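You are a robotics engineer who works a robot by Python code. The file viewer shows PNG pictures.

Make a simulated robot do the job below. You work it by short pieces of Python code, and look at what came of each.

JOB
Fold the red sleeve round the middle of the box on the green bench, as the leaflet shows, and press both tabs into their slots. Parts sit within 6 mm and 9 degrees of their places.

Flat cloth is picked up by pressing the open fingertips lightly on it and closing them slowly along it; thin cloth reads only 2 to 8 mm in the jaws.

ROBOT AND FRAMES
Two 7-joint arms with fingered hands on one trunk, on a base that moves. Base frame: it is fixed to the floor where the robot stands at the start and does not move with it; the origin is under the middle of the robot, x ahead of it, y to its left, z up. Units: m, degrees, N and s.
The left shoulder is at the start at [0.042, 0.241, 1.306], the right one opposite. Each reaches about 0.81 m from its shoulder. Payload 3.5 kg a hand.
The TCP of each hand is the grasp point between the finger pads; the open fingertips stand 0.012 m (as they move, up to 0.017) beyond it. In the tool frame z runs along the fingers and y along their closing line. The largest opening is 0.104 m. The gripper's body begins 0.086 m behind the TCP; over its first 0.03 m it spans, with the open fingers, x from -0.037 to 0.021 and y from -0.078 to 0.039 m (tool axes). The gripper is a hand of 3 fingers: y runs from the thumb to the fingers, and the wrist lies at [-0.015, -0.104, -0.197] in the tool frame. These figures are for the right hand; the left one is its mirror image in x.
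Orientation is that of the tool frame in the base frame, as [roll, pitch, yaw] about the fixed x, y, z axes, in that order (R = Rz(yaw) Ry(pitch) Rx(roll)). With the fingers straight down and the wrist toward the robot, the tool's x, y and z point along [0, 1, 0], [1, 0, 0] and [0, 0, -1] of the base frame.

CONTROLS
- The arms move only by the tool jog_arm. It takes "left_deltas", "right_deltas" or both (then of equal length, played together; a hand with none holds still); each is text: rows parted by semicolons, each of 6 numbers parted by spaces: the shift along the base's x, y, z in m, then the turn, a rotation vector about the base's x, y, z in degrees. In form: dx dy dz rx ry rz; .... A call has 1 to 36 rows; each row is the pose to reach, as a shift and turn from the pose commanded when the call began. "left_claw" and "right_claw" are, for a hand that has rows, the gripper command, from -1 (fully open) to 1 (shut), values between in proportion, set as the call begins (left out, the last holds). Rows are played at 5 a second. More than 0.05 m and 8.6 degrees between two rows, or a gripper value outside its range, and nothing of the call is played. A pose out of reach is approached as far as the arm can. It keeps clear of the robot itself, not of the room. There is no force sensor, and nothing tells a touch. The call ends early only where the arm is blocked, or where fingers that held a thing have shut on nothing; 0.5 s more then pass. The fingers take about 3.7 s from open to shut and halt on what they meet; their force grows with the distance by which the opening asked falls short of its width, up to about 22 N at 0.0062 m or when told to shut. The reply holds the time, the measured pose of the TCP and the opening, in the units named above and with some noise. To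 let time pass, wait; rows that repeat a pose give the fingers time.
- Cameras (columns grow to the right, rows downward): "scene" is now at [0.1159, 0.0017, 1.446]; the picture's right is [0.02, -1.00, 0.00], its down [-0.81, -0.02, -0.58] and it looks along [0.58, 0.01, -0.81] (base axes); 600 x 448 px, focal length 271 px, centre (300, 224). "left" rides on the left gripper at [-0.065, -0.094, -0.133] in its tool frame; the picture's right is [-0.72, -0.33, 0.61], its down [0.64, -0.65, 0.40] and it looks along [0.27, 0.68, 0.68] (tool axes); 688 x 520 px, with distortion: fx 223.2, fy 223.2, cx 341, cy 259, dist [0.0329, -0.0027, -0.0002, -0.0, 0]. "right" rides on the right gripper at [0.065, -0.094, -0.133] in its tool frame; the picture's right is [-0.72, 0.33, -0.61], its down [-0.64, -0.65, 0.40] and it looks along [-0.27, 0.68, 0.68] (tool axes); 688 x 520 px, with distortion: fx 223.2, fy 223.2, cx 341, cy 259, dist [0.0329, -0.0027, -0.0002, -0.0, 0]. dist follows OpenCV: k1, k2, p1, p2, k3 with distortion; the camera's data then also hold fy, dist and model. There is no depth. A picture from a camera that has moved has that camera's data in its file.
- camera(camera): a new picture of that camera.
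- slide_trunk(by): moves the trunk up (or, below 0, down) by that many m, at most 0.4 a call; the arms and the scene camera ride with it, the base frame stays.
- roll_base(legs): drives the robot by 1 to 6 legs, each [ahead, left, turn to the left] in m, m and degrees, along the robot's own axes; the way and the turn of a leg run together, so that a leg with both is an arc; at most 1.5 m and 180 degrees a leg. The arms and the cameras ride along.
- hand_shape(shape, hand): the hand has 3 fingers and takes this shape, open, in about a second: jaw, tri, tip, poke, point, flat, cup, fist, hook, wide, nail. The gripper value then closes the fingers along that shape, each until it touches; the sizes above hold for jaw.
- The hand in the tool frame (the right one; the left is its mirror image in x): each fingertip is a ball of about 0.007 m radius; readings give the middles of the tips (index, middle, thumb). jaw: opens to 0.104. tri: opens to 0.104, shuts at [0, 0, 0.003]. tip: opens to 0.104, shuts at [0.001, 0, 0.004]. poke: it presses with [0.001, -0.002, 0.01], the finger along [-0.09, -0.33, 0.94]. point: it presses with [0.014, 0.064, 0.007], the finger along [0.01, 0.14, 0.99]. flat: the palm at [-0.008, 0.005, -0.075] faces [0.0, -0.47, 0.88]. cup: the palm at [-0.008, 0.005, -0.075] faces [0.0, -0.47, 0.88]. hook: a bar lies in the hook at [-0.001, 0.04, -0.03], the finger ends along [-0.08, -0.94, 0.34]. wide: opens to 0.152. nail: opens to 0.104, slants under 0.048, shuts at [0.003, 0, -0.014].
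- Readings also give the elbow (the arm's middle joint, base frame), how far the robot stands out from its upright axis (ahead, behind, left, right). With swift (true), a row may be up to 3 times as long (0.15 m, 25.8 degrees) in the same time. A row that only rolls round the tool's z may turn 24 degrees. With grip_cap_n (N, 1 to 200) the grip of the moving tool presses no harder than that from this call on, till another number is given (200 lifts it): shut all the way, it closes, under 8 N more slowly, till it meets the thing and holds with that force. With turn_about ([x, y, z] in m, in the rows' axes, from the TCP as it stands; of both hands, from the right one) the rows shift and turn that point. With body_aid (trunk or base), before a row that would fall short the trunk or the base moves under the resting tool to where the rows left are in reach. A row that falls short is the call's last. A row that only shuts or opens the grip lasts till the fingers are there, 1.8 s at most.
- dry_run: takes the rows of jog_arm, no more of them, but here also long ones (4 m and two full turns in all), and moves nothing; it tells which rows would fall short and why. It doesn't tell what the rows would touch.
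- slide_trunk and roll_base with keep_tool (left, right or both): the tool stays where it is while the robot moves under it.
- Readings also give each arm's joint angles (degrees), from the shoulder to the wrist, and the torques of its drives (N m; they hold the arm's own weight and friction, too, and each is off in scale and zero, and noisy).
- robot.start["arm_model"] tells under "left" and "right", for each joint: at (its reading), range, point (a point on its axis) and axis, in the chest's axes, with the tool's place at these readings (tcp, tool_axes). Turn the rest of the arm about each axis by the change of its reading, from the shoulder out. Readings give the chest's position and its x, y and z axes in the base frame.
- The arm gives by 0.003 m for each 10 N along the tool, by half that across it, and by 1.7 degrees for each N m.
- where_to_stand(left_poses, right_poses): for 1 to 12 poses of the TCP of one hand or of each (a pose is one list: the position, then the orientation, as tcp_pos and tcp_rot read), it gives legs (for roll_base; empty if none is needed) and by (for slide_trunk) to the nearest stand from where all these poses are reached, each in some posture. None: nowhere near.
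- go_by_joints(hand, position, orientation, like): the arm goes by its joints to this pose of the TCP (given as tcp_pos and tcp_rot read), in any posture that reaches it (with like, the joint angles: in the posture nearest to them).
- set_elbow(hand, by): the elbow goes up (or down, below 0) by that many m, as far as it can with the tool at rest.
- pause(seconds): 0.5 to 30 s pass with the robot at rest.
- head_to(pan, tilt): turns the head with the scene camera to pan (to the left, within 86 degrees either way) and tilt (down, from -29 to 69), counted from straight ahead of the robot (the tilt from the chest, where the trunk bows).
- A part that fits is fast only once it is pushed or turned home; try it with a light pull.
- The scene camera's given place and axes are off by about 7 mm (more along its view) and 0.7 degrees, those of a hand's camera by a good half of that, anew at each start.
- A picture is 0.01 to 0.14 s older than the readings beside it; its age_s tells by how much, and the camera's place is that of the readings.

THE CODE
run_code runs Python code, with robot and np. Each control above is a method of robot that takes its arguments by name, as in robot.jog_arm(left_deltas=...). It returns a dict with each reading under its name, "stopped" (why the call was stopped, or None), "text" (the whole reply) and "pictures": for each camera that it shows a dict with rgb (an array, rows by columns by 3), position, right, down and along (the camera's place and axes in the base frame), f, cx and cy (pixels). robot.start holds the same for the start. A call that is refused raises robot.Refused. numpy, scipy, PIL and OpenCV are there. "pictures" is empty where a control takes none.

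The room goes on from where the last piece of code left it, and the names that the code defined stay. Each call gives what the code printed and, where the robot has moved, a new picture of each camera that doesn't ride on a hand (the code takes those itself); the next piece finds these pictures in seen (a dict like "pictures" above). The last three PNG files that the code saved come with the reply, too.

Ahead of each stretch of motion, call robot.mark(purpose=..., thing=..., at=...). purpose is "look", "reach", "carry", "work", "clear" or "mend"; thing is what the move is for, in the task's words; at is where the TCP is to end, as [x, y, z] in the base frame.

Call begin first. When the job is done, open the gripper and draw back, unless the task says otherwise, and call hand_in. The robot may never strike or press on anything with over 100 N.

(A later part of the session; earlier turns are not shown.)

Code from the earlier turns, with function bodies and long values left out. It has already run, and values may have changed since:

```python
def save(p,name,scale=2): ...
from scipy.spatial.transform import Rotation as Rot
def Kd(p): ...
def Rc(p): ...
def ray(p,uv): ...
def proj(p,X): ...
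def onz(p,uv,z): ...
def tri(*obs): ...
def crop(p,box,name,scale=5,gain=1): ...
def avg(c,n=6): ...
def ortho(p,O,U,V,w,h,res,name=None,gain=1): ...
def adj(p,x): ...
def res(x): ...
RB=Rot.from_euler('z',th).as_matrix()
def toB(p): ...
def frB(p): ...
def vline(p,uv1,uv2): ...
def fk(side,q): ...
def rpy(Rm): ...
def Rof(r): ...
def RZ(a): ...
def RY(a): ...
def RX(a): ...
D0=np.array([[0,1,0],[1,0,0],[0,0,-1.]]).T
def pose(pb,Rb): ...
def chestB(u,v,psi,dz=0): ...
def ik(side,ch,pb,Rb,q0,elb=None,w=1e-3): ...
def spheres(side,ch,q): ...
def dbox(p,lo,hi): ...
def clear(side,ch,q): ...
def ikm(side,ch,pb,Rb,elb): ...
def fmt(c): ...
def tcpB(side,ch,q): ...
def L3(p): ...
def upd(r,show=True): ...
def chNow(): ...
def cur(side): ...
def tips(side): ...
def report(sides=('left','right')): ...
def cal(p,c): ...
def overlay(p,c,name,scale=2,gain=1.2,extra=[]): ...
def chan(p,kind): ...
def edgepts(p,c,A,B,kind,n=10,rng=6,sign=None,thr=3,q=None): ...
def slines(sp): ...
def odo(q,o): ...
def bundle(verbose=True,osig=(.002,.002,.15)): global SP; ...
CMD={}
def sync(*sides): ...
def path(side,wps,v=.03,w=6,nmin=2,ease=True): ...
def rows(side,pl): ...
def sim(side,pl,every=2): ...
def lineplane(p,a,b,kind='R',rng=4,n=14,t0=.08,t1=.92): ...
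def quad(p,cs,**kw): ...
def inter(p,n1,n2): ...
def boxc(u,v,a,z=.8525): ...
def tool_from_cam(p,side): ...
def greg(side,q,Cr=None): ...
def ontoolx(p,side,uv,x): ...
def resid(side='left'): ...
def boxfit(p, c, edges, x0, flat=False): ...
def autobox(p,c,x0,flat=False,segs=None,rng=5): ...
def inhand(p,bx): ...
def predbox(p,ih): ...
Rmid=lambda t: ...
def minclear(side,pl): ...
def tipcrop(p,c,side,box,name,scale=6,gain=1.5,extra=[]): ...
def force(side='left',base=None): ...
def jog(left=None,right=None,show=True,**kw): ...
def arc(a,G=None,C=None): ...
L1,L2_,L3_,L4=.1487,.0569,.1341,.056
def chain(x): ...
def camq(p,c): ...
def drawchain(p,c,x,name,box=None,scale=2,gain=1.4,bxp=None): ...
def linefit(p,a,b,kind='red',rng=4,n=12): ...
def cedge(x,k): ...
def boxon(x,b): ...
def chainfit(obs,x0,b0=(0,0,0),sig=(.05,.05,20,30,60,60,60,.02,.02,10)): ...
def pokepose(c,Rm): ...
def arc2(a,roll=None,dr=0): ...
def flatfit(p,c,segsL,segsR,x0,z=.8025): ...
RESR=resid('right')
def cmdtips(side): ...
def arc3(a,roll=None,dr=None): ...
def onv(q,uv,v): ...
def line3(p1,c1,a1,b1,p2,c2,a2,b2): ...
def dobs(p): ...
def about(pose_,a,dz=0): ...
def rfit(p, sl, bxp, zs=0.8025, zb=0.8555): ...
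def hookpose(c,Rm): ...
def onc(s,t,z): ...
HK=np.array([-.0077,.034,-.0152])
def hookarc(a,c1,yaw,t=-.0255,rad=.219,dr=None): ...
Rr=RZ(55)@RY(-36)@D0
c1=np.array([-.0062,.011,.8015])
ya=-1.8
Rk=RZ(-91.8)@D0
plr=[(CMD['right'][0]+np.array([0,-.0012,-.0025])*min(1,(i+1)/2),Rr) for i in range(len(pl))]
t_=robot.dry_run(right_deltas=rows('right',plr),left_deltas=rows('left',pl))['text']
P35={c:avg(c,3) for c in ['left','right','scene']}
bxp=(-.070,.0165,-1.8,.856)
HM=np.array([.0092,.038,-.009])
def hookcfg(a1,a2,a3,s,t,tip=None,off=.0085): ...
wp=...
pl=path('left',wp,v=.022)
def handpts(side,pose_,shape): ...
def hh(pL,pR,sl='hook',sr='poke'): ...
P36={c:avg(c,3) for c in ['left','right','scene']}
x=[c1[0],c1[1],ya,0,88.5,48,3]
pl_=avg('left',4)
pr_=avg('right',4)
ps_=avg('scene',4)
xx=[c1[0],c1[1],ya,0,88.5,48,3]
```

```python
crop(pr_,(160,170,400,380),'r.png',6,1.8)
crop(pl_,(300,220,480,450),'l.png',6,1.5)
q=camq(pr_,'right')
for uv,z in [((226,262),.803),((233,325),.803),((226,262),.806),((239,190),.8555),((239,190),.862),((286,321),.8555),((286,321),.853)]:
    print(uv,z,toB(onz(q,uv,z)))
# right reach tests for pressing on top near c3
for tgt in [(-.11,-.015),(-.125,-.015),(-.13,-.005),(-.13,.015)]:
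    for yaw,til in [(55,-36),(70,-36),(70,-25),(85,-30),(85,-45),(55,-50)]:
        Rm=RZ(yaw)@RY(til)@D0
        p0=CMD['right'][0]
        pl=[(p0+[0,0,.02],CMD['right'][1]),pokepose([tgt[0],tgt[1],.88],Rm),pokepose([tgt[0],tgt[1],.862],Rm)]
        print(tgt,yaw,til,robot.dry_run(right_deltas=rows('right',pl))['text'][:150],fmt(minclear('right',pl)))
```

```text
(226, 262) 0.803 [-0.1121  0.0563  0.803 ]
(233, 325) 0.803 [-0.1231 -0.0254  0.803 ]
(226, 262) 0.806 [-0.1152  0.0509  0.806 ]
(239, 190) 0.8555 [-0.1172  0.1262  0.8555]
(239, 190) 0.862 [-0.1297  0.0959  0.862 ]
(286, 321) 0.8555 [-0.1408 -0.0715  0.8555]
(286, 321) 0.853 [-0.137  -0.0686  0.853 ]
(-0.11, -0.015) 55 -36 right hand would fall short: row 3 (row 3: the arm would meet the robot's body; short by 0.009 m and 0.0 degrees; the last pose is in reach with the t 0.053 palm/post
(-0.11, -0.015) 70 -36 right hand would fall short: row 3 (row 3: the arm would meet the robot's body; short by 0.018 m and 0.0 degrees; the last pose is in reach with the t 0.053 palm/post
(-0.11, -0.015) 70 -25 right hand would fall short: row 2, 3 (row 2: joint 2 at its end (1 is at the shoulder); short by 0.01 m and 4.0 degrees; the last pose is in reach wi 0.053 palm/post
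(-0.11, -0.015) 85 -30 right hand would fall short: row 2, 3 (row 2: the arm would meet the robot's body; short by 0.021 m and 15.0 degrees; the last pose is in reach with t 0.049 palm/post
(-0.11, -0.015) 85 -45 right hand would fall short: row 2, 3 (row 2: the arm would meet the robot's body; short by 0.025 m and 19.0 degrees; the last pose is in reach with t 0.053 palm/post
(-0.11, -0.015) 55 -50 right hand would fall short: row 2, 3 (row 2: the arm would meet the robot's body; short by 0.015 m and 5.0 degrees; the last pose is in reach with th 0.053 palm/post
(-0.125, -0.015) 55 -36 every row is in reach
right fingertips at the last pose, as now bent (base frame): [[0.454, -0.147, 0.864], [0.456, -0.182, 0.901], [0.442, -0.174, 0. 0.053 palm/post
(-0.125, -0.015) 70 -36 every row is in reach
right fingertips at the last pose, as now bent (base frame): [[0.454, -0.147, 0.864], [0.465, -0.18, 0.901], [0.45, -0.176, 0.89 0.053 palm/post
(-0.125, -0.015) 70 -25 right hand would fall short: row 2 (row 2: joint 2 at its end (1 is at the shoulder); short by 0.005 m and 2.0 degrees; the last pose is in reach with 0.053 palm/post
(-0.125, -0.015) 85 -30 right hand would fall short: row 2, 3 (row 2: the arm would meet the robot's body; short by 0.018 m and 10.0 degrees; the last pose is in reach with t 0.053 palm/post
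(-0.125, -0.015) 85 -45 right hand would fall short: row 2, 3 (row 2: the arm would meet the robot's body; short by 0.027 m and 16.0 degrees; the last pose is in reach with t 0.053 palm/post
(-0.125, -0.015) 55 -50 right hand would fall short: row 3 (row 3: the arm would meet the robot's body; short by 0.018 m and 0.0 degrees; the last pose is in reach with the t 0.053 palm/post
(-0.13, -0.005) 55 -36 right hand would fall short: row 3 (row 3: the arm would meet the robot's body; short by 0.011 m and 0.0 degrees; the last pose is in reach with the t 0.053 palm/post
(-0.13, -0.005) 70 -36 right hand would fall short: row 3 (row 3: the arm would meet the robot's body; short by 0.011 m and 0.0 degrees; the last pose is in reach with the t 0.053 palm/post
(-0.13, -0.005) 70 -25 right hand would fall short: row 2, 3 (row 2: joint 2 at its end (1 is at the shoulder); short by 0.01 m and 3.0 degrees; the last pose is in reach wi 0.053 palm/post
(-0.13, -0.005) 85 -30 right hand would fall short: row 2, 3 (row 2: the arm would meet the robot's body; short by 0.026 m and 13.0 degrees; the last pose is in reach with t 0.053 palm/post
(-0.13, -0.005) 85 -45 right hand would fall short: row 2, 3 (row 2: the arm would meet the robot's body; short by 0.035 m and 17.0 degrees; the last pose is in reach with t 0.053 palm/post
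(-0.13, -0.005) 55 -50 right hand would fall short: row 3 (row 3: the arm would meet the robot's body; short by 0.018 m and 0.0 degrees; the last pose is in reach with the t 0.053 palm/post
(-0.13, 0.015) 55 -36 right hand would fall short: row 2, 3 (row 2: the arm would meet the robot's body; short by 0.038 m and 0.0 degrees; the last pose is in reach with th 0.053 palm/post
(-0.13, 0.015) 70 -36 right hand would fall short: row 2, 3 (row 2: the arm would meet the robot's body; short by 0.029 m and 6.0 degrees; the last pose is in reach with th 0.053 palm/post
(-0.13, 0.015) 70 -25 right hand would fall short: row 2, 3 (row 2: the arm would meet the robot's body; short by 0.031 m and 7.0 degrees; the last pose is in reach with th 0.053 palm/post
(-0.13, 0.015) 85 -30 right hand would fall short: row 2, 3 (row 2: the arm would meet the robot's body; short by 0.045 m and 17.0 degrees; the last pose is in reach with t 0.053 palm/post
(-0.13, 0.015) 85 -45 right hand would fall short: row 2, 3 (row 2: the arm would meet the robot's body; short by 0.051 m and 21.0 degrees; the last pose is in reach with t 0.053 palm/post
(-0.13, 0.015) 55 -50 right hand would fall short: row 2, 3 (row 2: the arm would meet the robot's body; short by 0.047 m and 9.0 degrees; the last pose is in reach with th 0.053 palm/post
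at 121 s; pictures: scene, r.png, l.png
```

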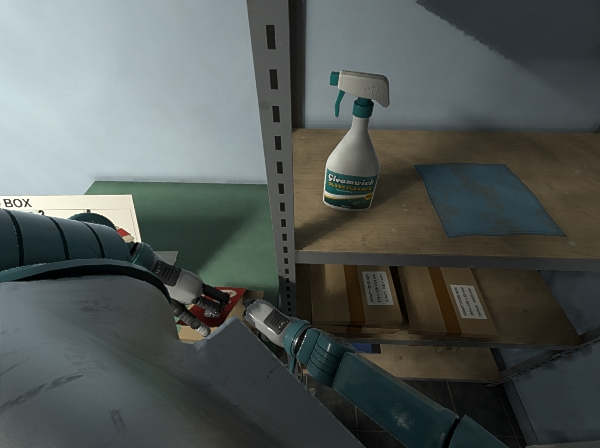

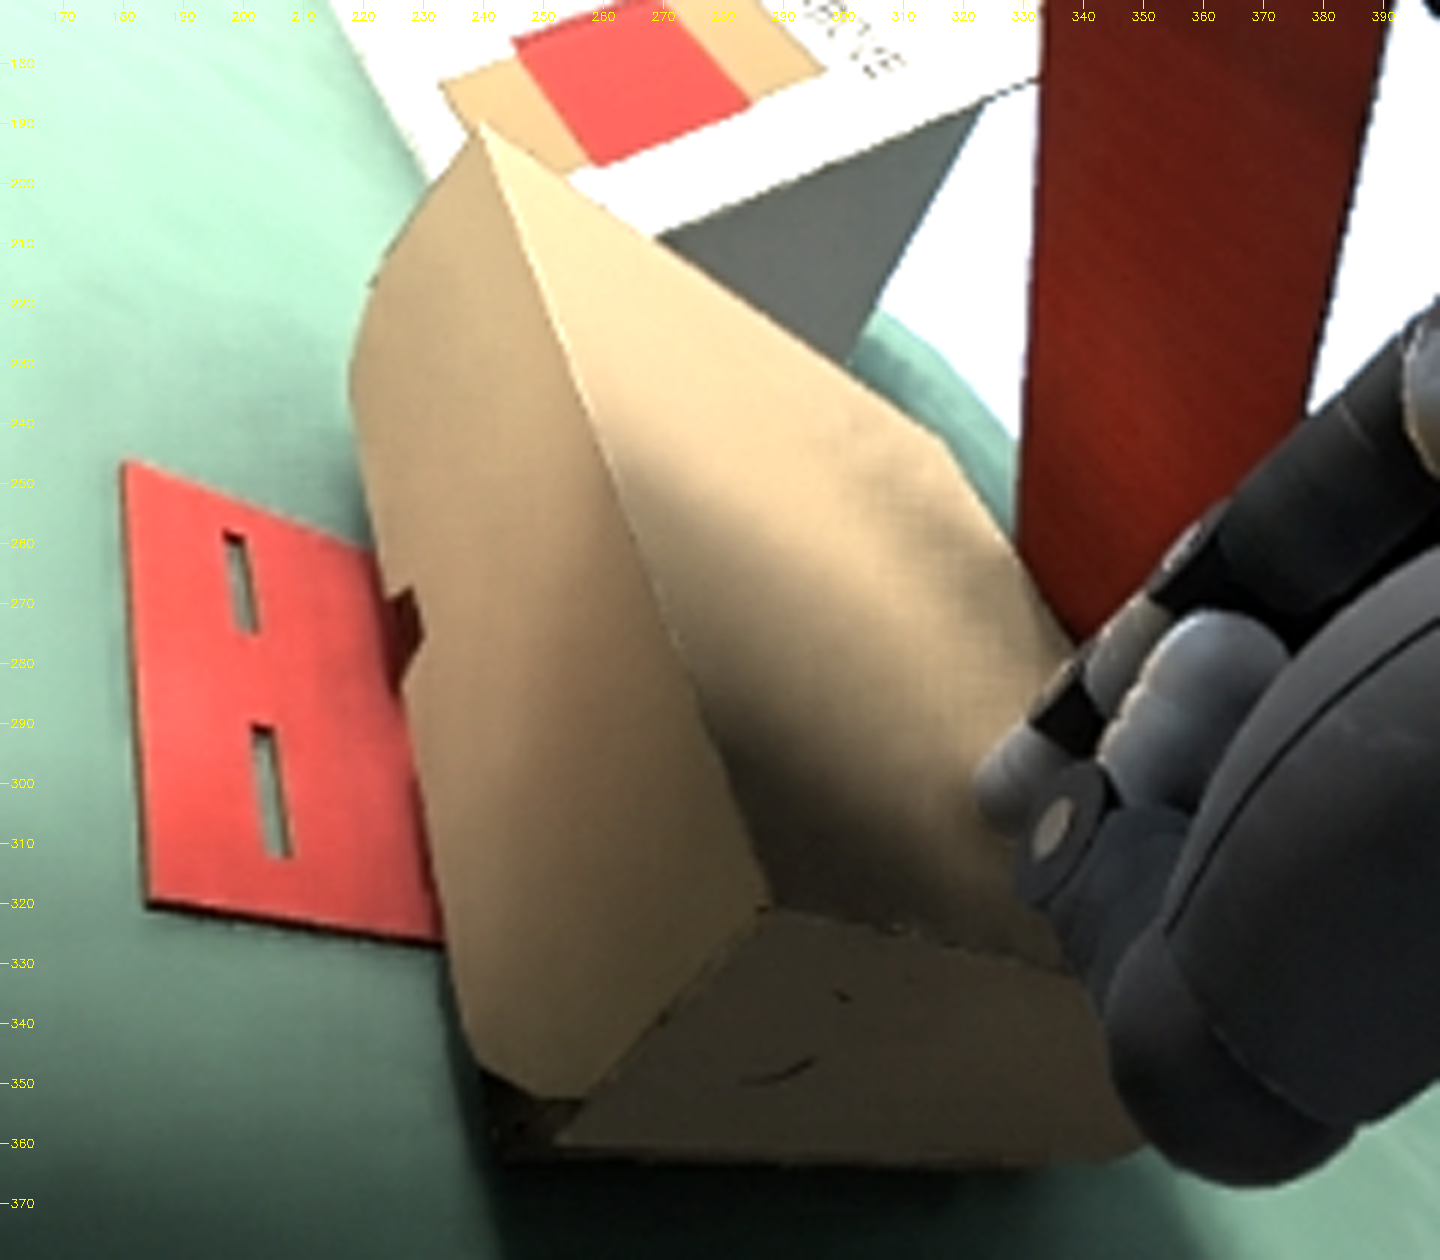

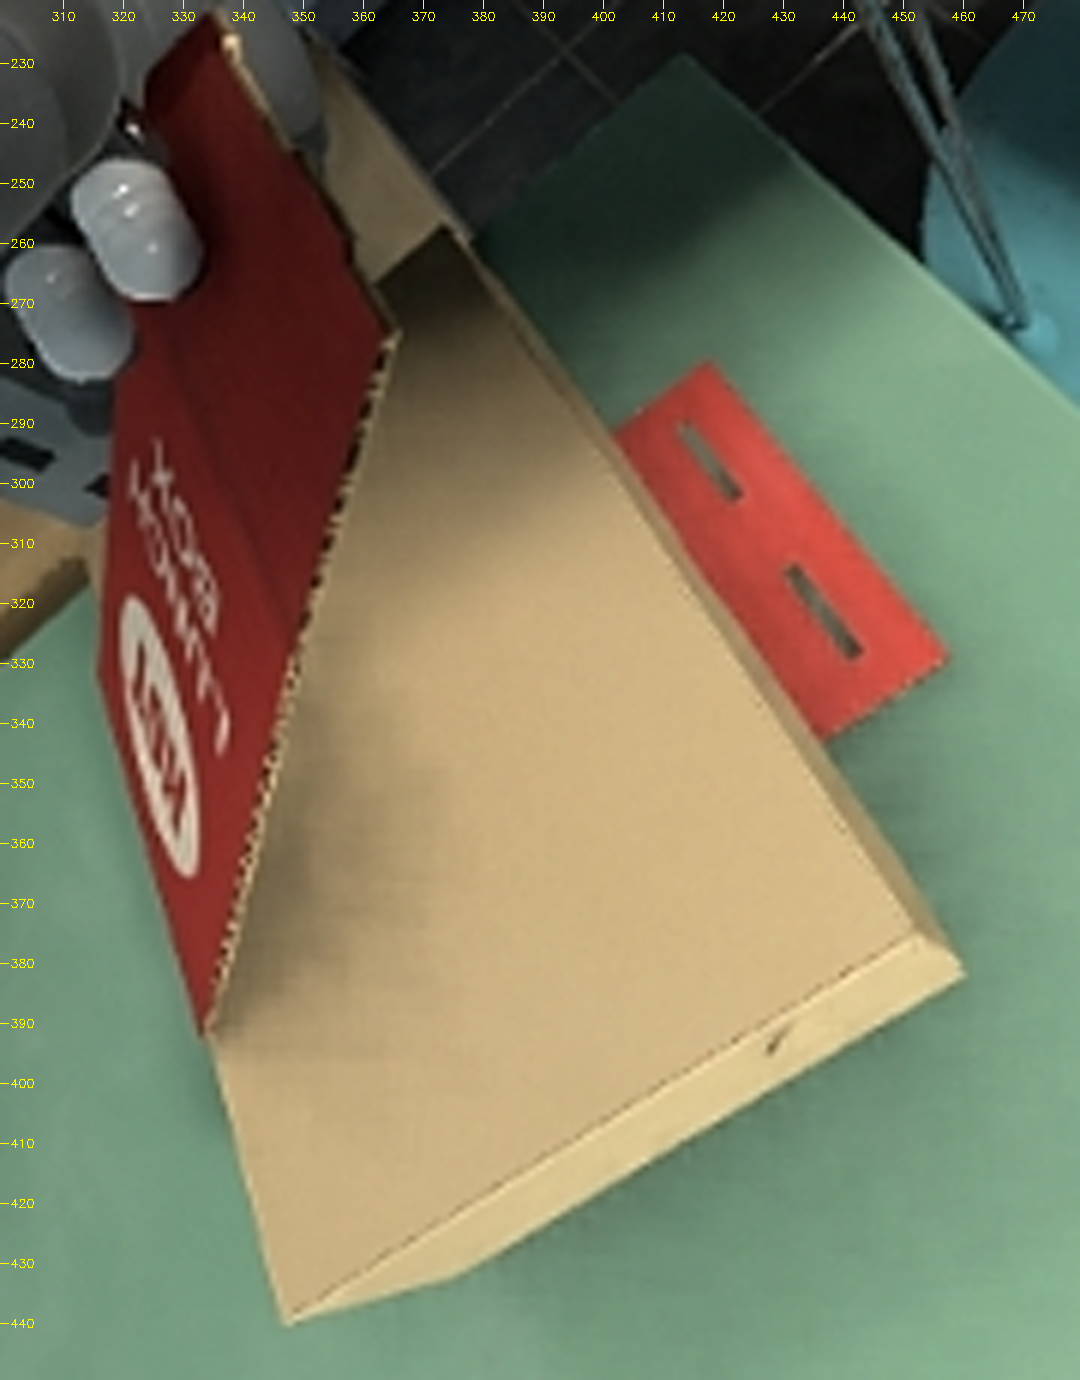

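```python
def hk2(a1,a2,a3,s,t=-.005,tilt=0,off=.0085):
    o,Rm,l=chain([c1[0],c1[1],ya,0,a1,a2,a3])[3]
    Rh=RZ(ya)@RY(-tilt)@RZ(-ya)@Rk
    d=(Rm.T@(Rh@(HK-HM)))[2]   # index deeper than middle by d
    return (o+Rm@[s,t,-off-max(d,0)]-Rh@HM,Rh)
o,Rm,l=chain(xx)[3]
print([np.round(Rm.T@(CMD['left'][0]+Rk@h-o),4) for h in (HK,HM)])
W=[hk2(88.5,58,3,.018,-.010),hk2(88.5,68,3,.024,-.008),hk2(88.5,78,3,.029,-.006),hk2(88.5,87,4,.034),hk2(88,90.5,14,.037,tilt=2),hk2(87,92.5,28,.038,tilt=5),hk2(85,94.5,44,.038,tilt=9)]
W2=[hk2(84,94.5,60,.037,tilt=12),hk2(83.5,94.5,75,.036,tilt=12),hk2(83.5,96.5,82,.036,tilt=12)]
pl=path('left',W+W2,v=.012,w=3)
sim('left',pl,2)
print([hh(p,cur('right')) for p in pl])
for w in W+W2:print(np.round(w[0],4),np.round(w[0]+w[1]@HM,4),np.round(w[1][:,2],2))
```

```text
[array([ 0.029 , -0.008 , -0.0085]), array([ 0.0121, -0.012 , -0.0148])]
  0 [-0.113  0.041  0.959] [-49.  12.  55. 139.  83. -91. -70.] 0.0 [-0.365  0.206  1.115] 0.128 palm/post
  2 [-0.129  0.042  0.947] [-51.   8.  54. 139.  81. -90. -74.] 0.0 [-0.385  0.197  1.119] 0.140 palm/post
  4 [-0.145  0.044  0.931] [-53.   4.  52. 138.  79. -88. -79.] 0.0 [-0.404  0.186  1.123] 0.152 palm/post
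  6 [-0.159  0.046  0.914] [-54.   1.  49. 137.  77. -87. -83.] 0.0 [-0.419  0.176  1.126] 0.159 palm/bench
  8 [-0.17   0.048  0.894] [-54.  -2.  47. 134.  75. -85. -88.] 0.0 [-0.429  0.167  1.127] 0.139 palm/bench
  10 [-0.179  0.049  0.873] [-54.  -3.  45. 131.  73. -83. -92.] 0.0 [-0.435  0.159  1.126] 0.118 palm/bench
  12 [-0.184  0.05   0.851] [-54.  -6.  43. 128.  71. -79. -98.] 0.0 [-0.443  0.147  1.125] 0.097 palm/bench
  14 [-0.178  0.049  0.832] [ -53.   -9.   42.  124.   70.  -74. -106.] 0.0 [-0.45   0.134  1.122] 0.077 palm/bench
  16 [-0.162  0.049  0.822] [ -51.   -9.   43.  122.   71.  -71. -110.] 0.0 [-0.446  0.129  1.114] 0.066 palm/bench
  18 [-0.153  0.049  0.813] [ -49.   -8.   42.  120.   70.  -71. -110.] 0.0 [-0.438  0.13   1.106] 0.058 palm/bench
every row is in reach
left fingertips at the last pose, as now bent (base frame): [[0.406, -0.133, 0.825], [0.425, -0.131, 0.823], [0.368, -0.162, 0.841]]
[np.float64(0.03), np.float64(0.03), np.float64(0.032), np.float64(0.034), np.float64(0.036), np.float64(0.04), np.float64(0.044), np.float64(0.05), np.float64(0.056), np.float64(0.06), np.float64(0.062), np.float64(0.065), np.float64(0.067), np.float64(0.068), np.float64(0.067), np.float64(0.064), np.float64(0.059), np.float64(0.056), np.float64(0.056)]
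[-0.1343  0.043   0.9426] [-0.1263  0.0048  0.9516] [ 0.  0. -1.]
[-0.1553  0.0457  0.9193] [-0.1473  0.0074  0.9283] [ 0.  0. -1.]
[-0.1702  0.0482  0.8943] [-0.1622  0.0099  0.9033] [ 0.  0. -1.]
[-0.1804  0.0495  0.8687] [-0.1724  0.0112  0.8777] [ 0.  0. -1.]
[-0.184   0.0496  0.8529] [-0.1763  0.0113  0.8622] [ 0.03 -0.   -1.  ]
[-0.1822  0.0495  0.8397] [-0.175   0.0113  0.8495] [ 0.09 -0.   -1.  ]
[-0.1753  0.0493  0.829 ] [-0.1688  0.0111  0.8394] [ 0.16 -0.   -0.99]
[-0.1669  0.0491  0.8238] [-0.161   0.0109  0.8345] [ 0.21 -0.01 -0.98]
[-0.1584  0.0488  0.8201] [-0.1525  0.0106  0.8308] [ 0.21 -0.01 -0.98]
[-0.1533  0.0486  0.8129] [-0.1474  0.0104  0.8236] [ 0.21 -0.01 -0.98]
at 121 s; pictures: scene
```

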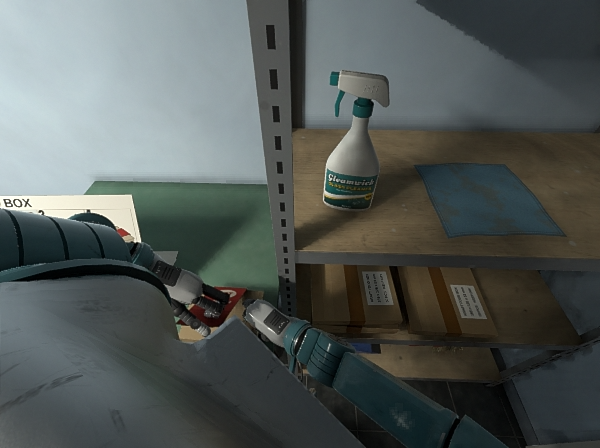

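```python
robot.mark(purpose='work',thing='red sleeve',at=L3(frB(W[-1][0])))
pl=path('left',W,v=.010,w=2.5)
print(len(pl))
r=jog(left=pl)
print(force('left'),force('right',RESR))
pl_=avg('left',4);pr_=avg('right',4)
xx=[c1[0],c1[1],ya,0,85,94.5,44]
drawchain(pl_,'left',xx,'l.png',(200,130,520,450),4,1.5)
drawchain(pr_,'right',xx,'r.png',(100,100,420,400),4,1.8)
```

```text
19
t 125.3 base [-0.433  -0.1576] -39.6 chest [-0.4179 -0.1719  1.3056]
left tcp [-0.1741  0.0492  0.8276] y [-0.03  -1.     0.002] z [ 0.16  -0.007 -0.987] w 0.0399 
   q [-59.4, -0.7, 35.2, 123.7, 74.2, -62.4, -103.9] tau [-6.75, 1.45, 2.05, 3.58, 0.54, 0.13, 0.01] 
   elbow [-0.4382  0.1744  1.1452] 0.073 palm/bench tips [[-0.1853, 0.0167, 0.8424], [-0.1677, 0.0119, 0.8389], [-0.2311, 0.0018, 0.8599]]
[-0.6  0.8  1.5] [-0.  -1.5  8.2]
at 125 s; pictures: scene, l.png, r.png
```

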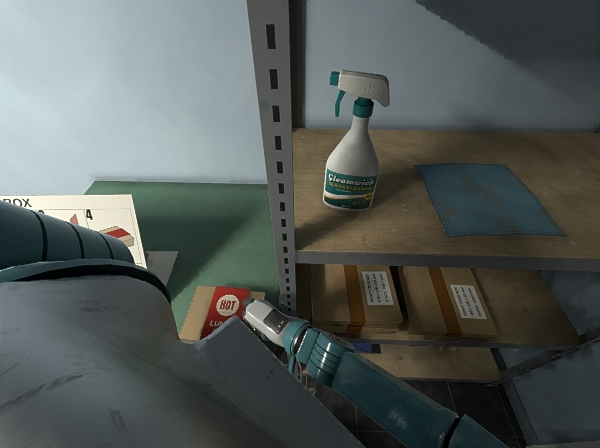

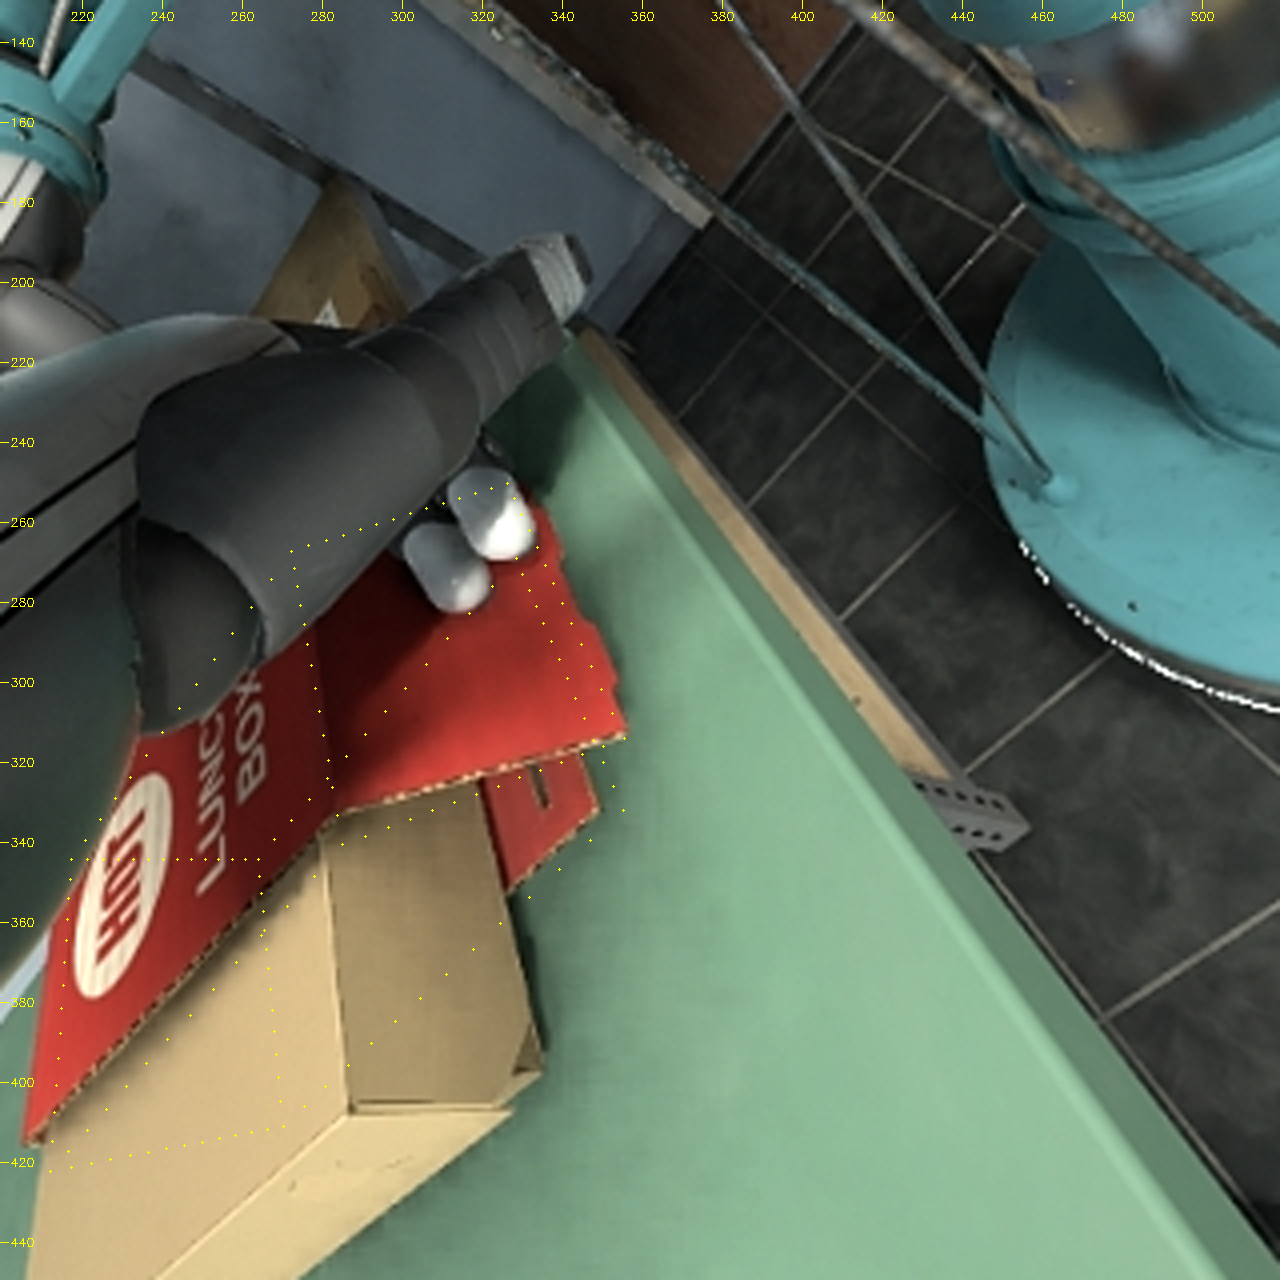

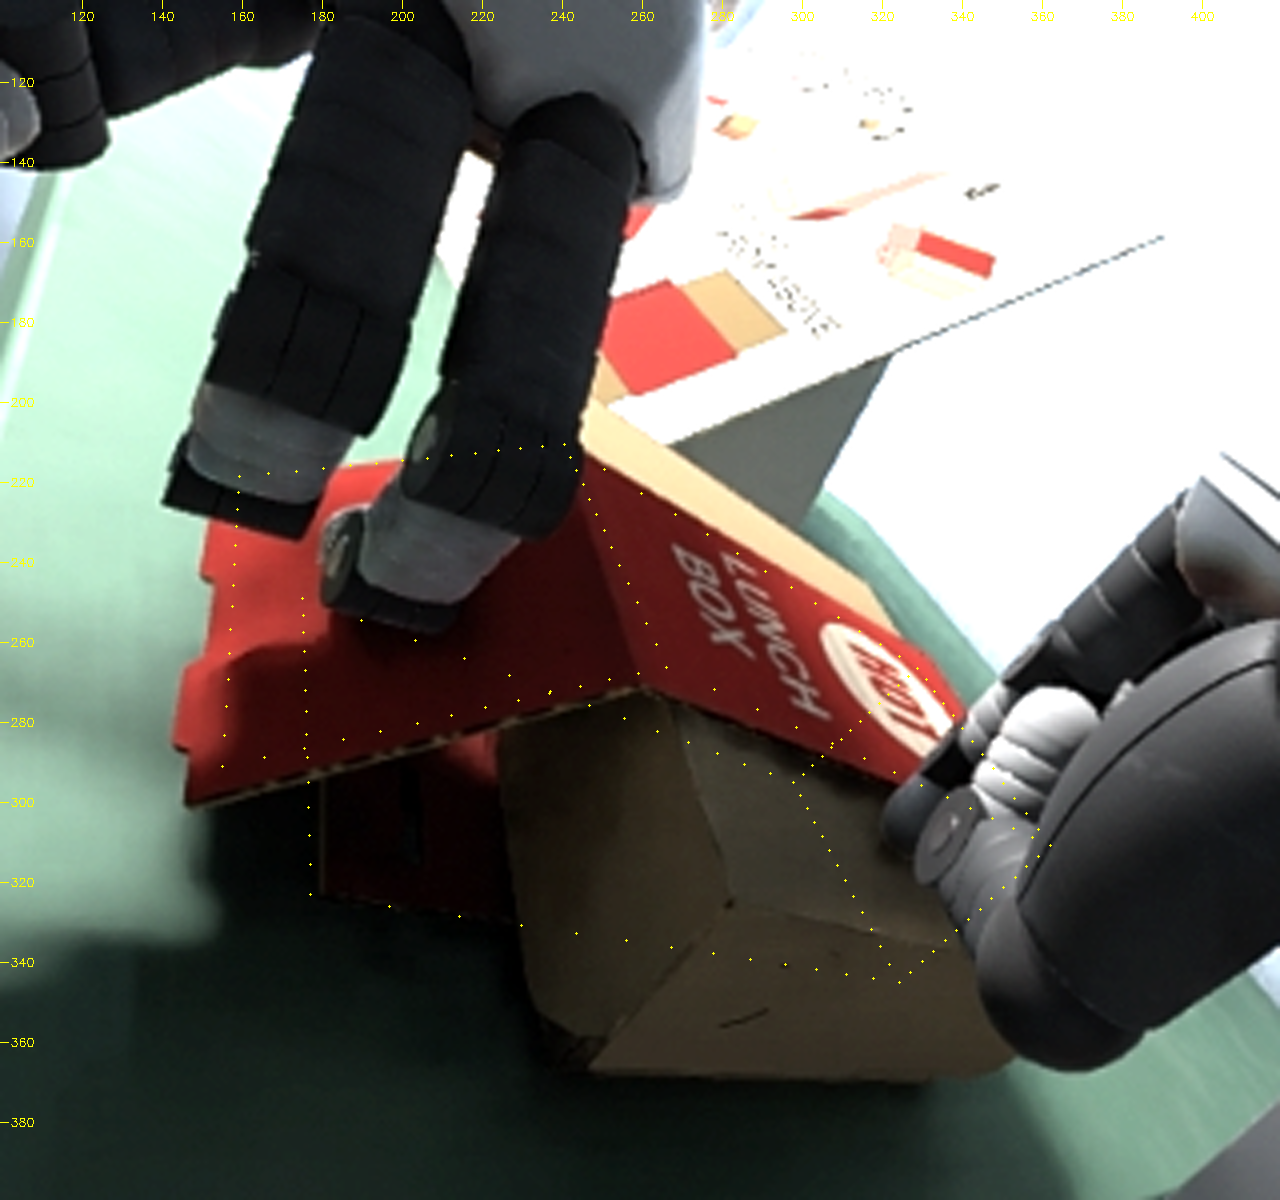

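```python
def gcrop(p,box,name,scale,g=.55):
    q=dict(p);q['rgb']=(255*(np.clip(p['rgb'],0,255)/255.)**g).astype(p['rgb'].dtype);crop(q,box,name,scale,1.0)
pl_=avg('left',8);pr_=avg('right',8)
gcrop(pl_,(195,240,375,450),'l.png',7,.75)
gcrop(pr_,(130,200,360,380),'r.png',6,.5)
report()
```

```text
t 125.3 base [-0.433  -0.1576] -39.6 chest [-0.4179 -0.1719  1.3056]
left tcp [-0.1741  0.0492  0.8276] y [-0.03  -1.     0.002] z [ 0.16  -0.007 -0.987] w 0.0399 
   q [-59.4, -0.7, 35.2, 123.7, 74.2, -62.4, -103.9] tau [-6.75, 1.45, 2.05, 3.58, 0.54, 0.13, 0.01] 
   elbow [-0.4382  0.1744  1.1452] 0.073 palm/bench tips [[-0.1853, 0.0167, 0.8424], [-0.1677, 0.0119, 0.8389], [-0.2311, 0.0018, 0.8599]]
right tcp [-0.0783 -0.0439  0.8619] y [0.463 0.655 0.598] z [ 0.341  0.49  -0.802] w 0.0003 
   q [43.1, -15.1, -106.9, 59.3, 13.9, 6.6, 31.2] tau [5.76, -3.89, 1.29, 1.58, -0.06, -0.43, 0.01] 
   elbow [-0.3553 -0.4     1.0832] 0.054 palm/post tips [[-0.0823, -0.0438, 0.8583], [-0.0892, -0.0743, 0.8974], [-0.0986, -0.0618, 0.8926]]
at 125 s; pictures: l.png, r.png
```

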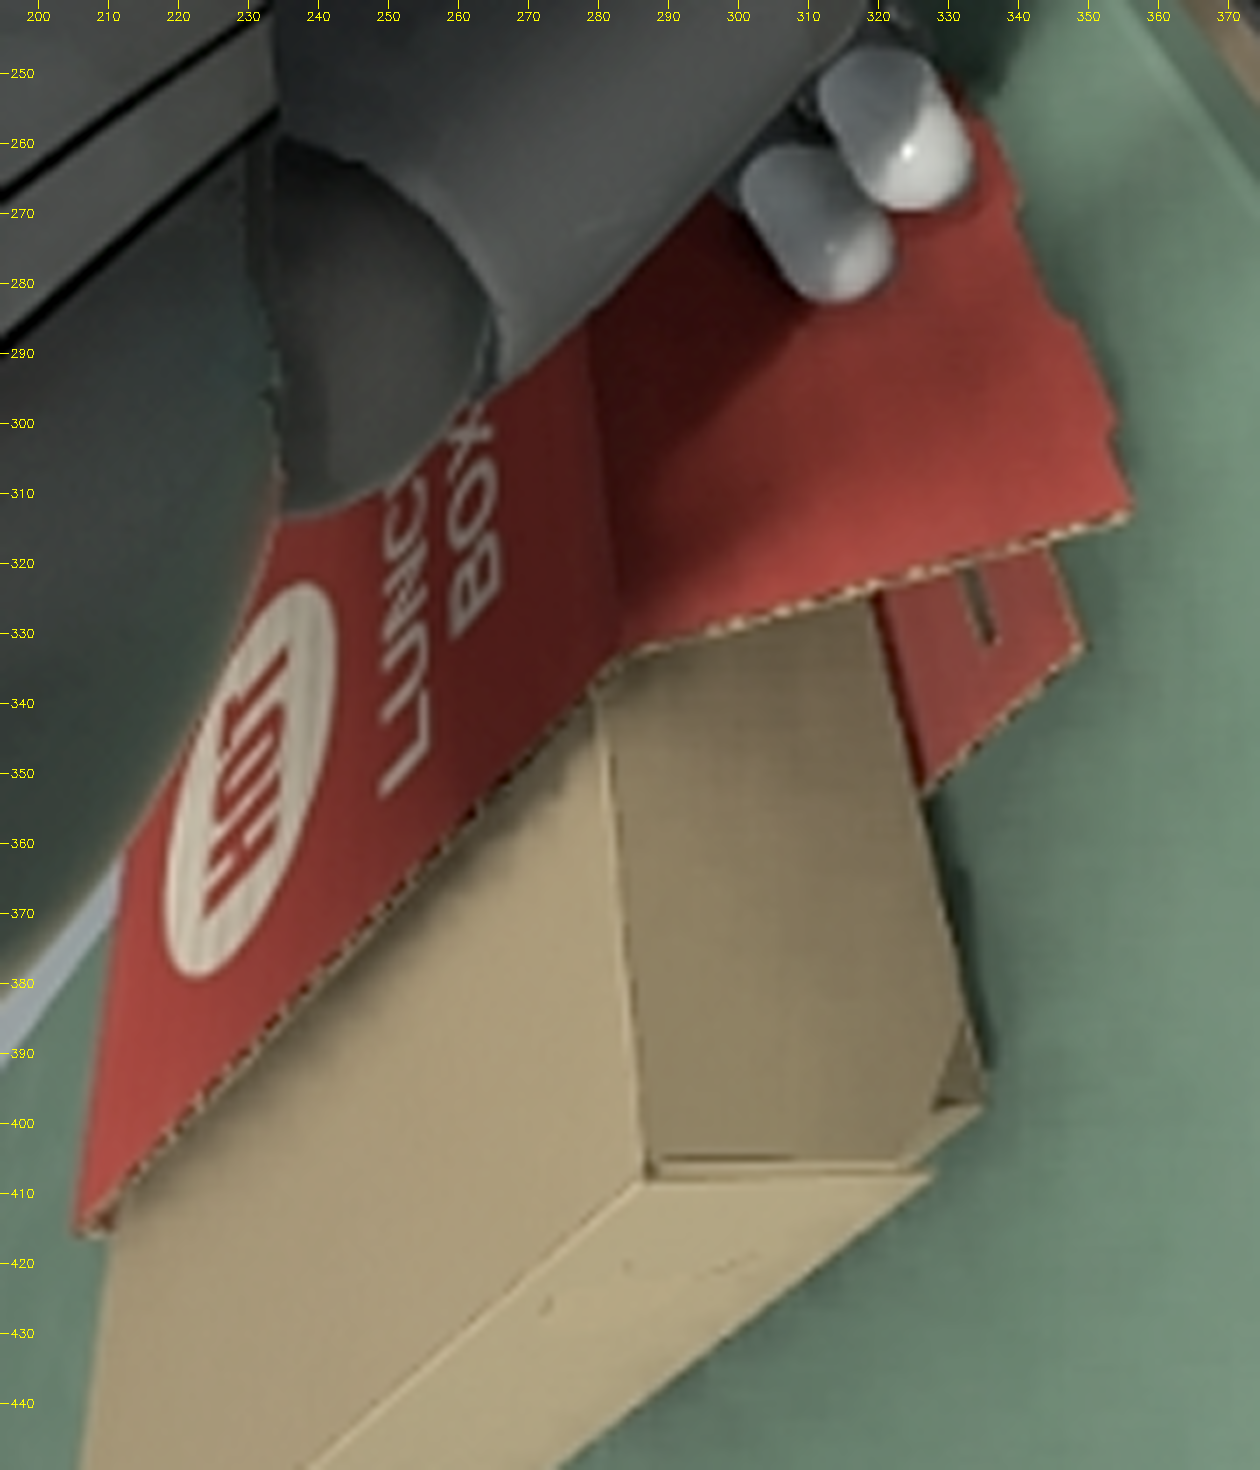

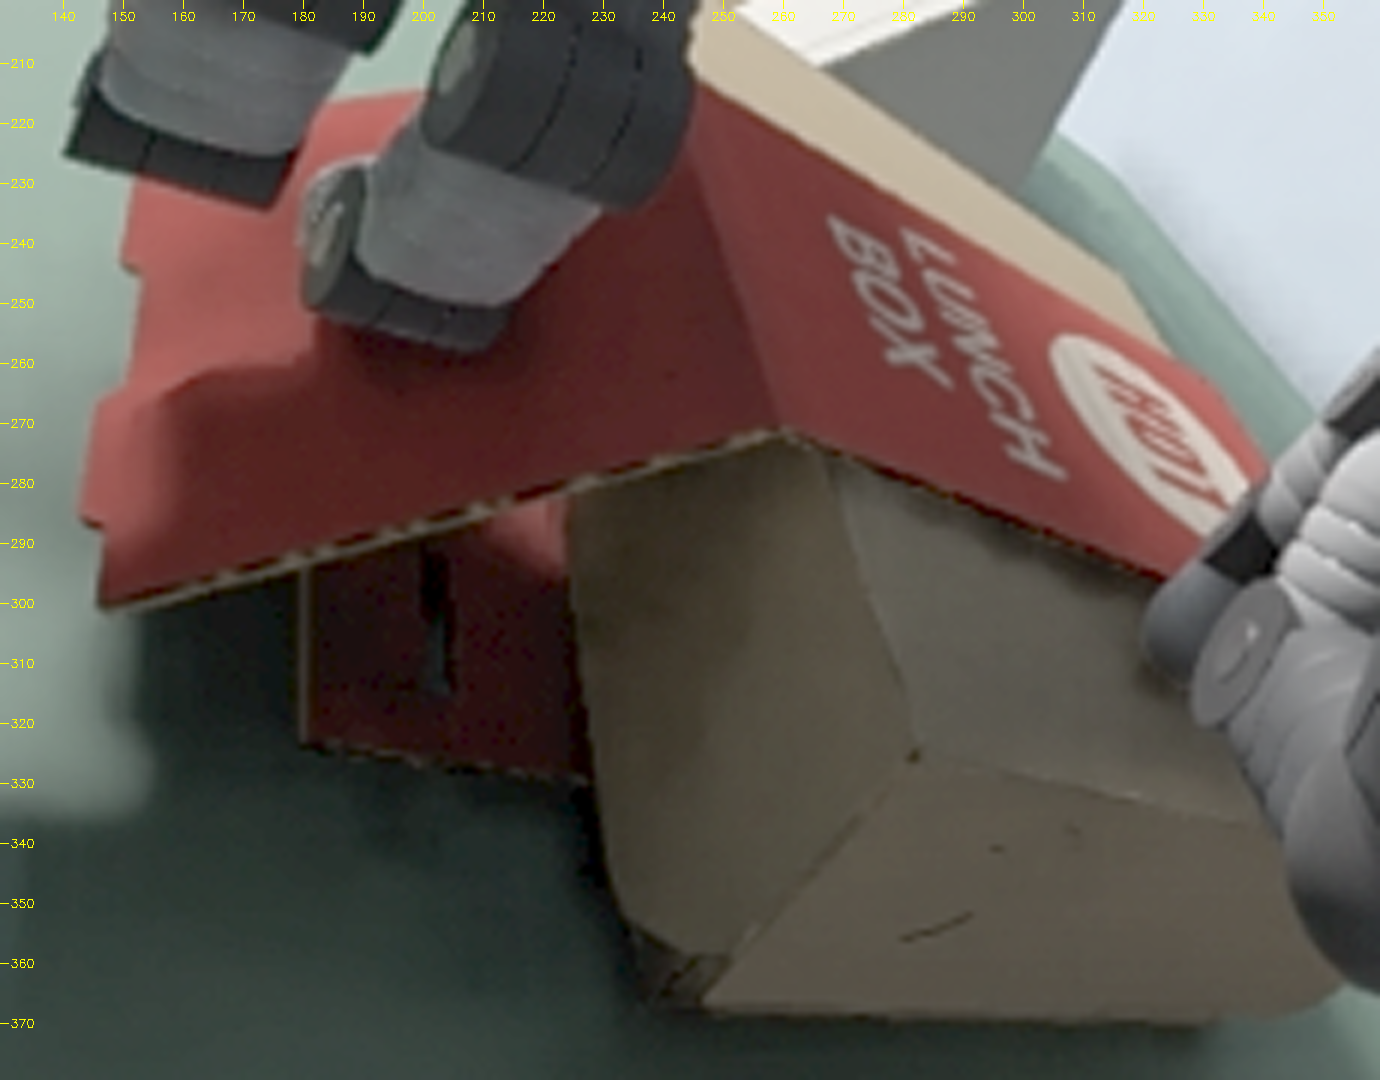

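```python
from scipy.optimize import least_squares
def sp(x,k,s,t,n=0,roll=0,dz=0):
    ch=chain(x);o,Rm,l=ch[k];P=o+Rm@[s,t,n]
    e=ch[0][0]+ch[0][1]@[0,-.04,0];Q=RZ(x[2])@RX(roll)@RZ(-x[2])
    return e+Q@(P-e)+[0,0,dz]
def bpt(b,i,j):
    return np.array([b[0],b[1],b[3]])+RZ(b[2])@RX(b[4])@[i*.0628,j*.083,0]
def jfit(pics,obs,x0,b0,rollw=.3,show=True):
    cams=list(pics);Q={c:camq(pics[c],c) for c in cams}
    def cam(c,z):
        i=cams.index(c);d=z[13+6*i:19+6*i];q=dict(Q[c]);Rm=Rot.from_rotvec(d[3:],degrees=True).as_matrix()
        q['position']=q['position']+RB@d[:3]
        for k in('right','down','along'):q[k]=Rm@q[k]
        return q
    def pt(o,z): return bpt(z[8:13],*o[1:]) if o[0]=='b' else sp(z[:7],*o,roll=z[7])
    def res(z):
        r=[(proj(cam(c,z),frB(pt(o,z)))[0]-uv)/.7 for c,o,uv in obs]
        pr=[z[3]/.5,z[7]*rollw,(z[11]-b0[3])/.002,z[12]/3,(z[10]-z[2])/5,(z[8]-b0[0])/.02,(z[9]-b0[1])/.02]+list((z[4:7]-x0[4:7])/30)
        for i in range(len(cams)):pr+=list(z[13+6*i:16+6*i]/.0015)+list(z[16+6*i:19+6*i]/.4)
        return np.concatenate(r+[pr])
    z0=np.concatenate([x0,[0],b0,np.zeros(6*len(cams))])
    s=least_squares(res,z0,x_scale='jac');z=s.x
    if show:
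        print('sleeve',np.round(z[:8],4),'total',round(z[4:7].sum(),1),'box',np.round(z[8:13],4),'cams',np.round(z[13:],4))
        print('res',np.round(s.fun[:2*len(obs)].reshape(-1,2)*.7,1).tolist())
        print('box rel (ideal -0.0676,0)',np.round((RZ(-z[2])@(np.r_[z[8:10],0]-np.r_[z[:2],0]))[:2],4),'c3',np.round(sp(z[:7],3,0,0,roll=z[7]),4),'end',np.round(sp(z[:7],3,L4,0,roll=z[7]),4),'slot',np.round(sp(z[:7],0,L1-.1352,0,roll=z[7]),4))
    return z,{c:cam(c,z) for c in cams}
SL=L1-.1352
obs=[('left',(0,0,.04),(348.8,332.2)),('left',(0,SL,.031,.001),(335.3,331.3)),('left',(3,L4,.04),(355.6,313.3)),('left',(3,0,.04),(283.5,333.5)),('left',(2,0,.04),(206.5,415.3)),('left',('b',-1,1),(287,408)),
('right',(0,0,-.04),(180,323.5)),('right',(0,SL,-.031,.001),(202.5,315.5)),('right',(3,L4,-.04),(146.5,301)),('right',(3,0,-.04),(260.5,272)),('right',(2,0,.04,-.001),(331,262.5)),('right',('b',-1,-1),(282,325.5)),('right',('b',1,1),(315.5,244.5))]
z,cq=jfit({'left':pl_,'right':pr_},obs,np.array(xx,float),[-.07,.0165,-1.8,.8555,0])
o,Rm,l=chain(z[:7])[3];print('middle tip in panel 4',Rm.T@(tips('left')[1]+z[13:16]-o))
```

```text
sleeve [-0.004   0.01   -1.773   0.0285 89.4736 91.7078 46.1849  3.2941] total 227.4 box [-0.0694  0.0115 -2.6243  0.8571  3.2875] cams [-0.0004 -0.0003 -0.0002 -0.114   0.1995  0.3353  0.0004  0.0003 -0.0002 -0.1205  0.0598 -0.4734]
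res [[-0.0, -0.3], [0.4, 0.4], [-0.6, -0.3], [0.4, -0.1], [0.1, 0.3], [-0.1, 0.0], [-0.1, 0.3], [0.3, -0.6], [0.1, 0.1], [-0.4, -0.3], [0.6, 0.6], [-0.0, 0.0], [-0.4, 0.2]]
box rel (ideal -0.0676,0) [-0.0654 -0.0005] c3 [-0.1376  0.0109  0.8578] end [-0.1754  0.0145  0.8167] slot [-0.1391  0.0141  0.8038]
middle tip in panel 4 [ 0.0331 -0.0035 -0.0109]
at 125 s; pictures: none, as the robot has not moved
```

```python
p0,R0=CMD['left']
def du(a,zz,t=0): return RZ(ya)@[a,t,zz]
W=[(p0+du(.009,-.002),None),(p0+du(.014,-.0005),None),(p0+du(.018,.0005),None)]
robot.mark(purpose='work',thing='red sleeve',at=L3(frB(W[-1][0])))
pl=path('left',W,v=.004)
r=jog(left=pl)
print(force('left'),force('right',RESR))
pl_=avg('left',8);pr_=avg('right',8)
gcrop(pl_,(205,240,385,450),'l.png',7,.75)
gcrop(pr_,(130,200,360,380),'r.png',6,.5)
```

```text
t 127.2 base [-0.433  -0.1576] -39.6 chest [-0.4181 -0.1721  1.3056]
left tcp [-0.1564  0.0476  0.8273] y [-0.032 -0.999  0.002] z [ 0.16  -0.007 -0.987] w 0.04 
   q [-57.1, 1.8, 35.6, 122.9, 73.7, -63.2, -101.2] tau [-5.33, 1.88, 2.36, 4.24, 0.65, 0.22, 0.01] 
   elbow [-0.4234  0.1826  1.1384] 0.072 palm/bench tips [[-0.1676, 0.0152, 0.8421], [-0.1482, 0.0106, 0.8388], [-0.2135, 0.0003, 0.8596]]
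[-1.4  1.4  0.5] [-2.9 -0.8  9.8]
at 127 s; pictures: scene, l.png, r.png
```

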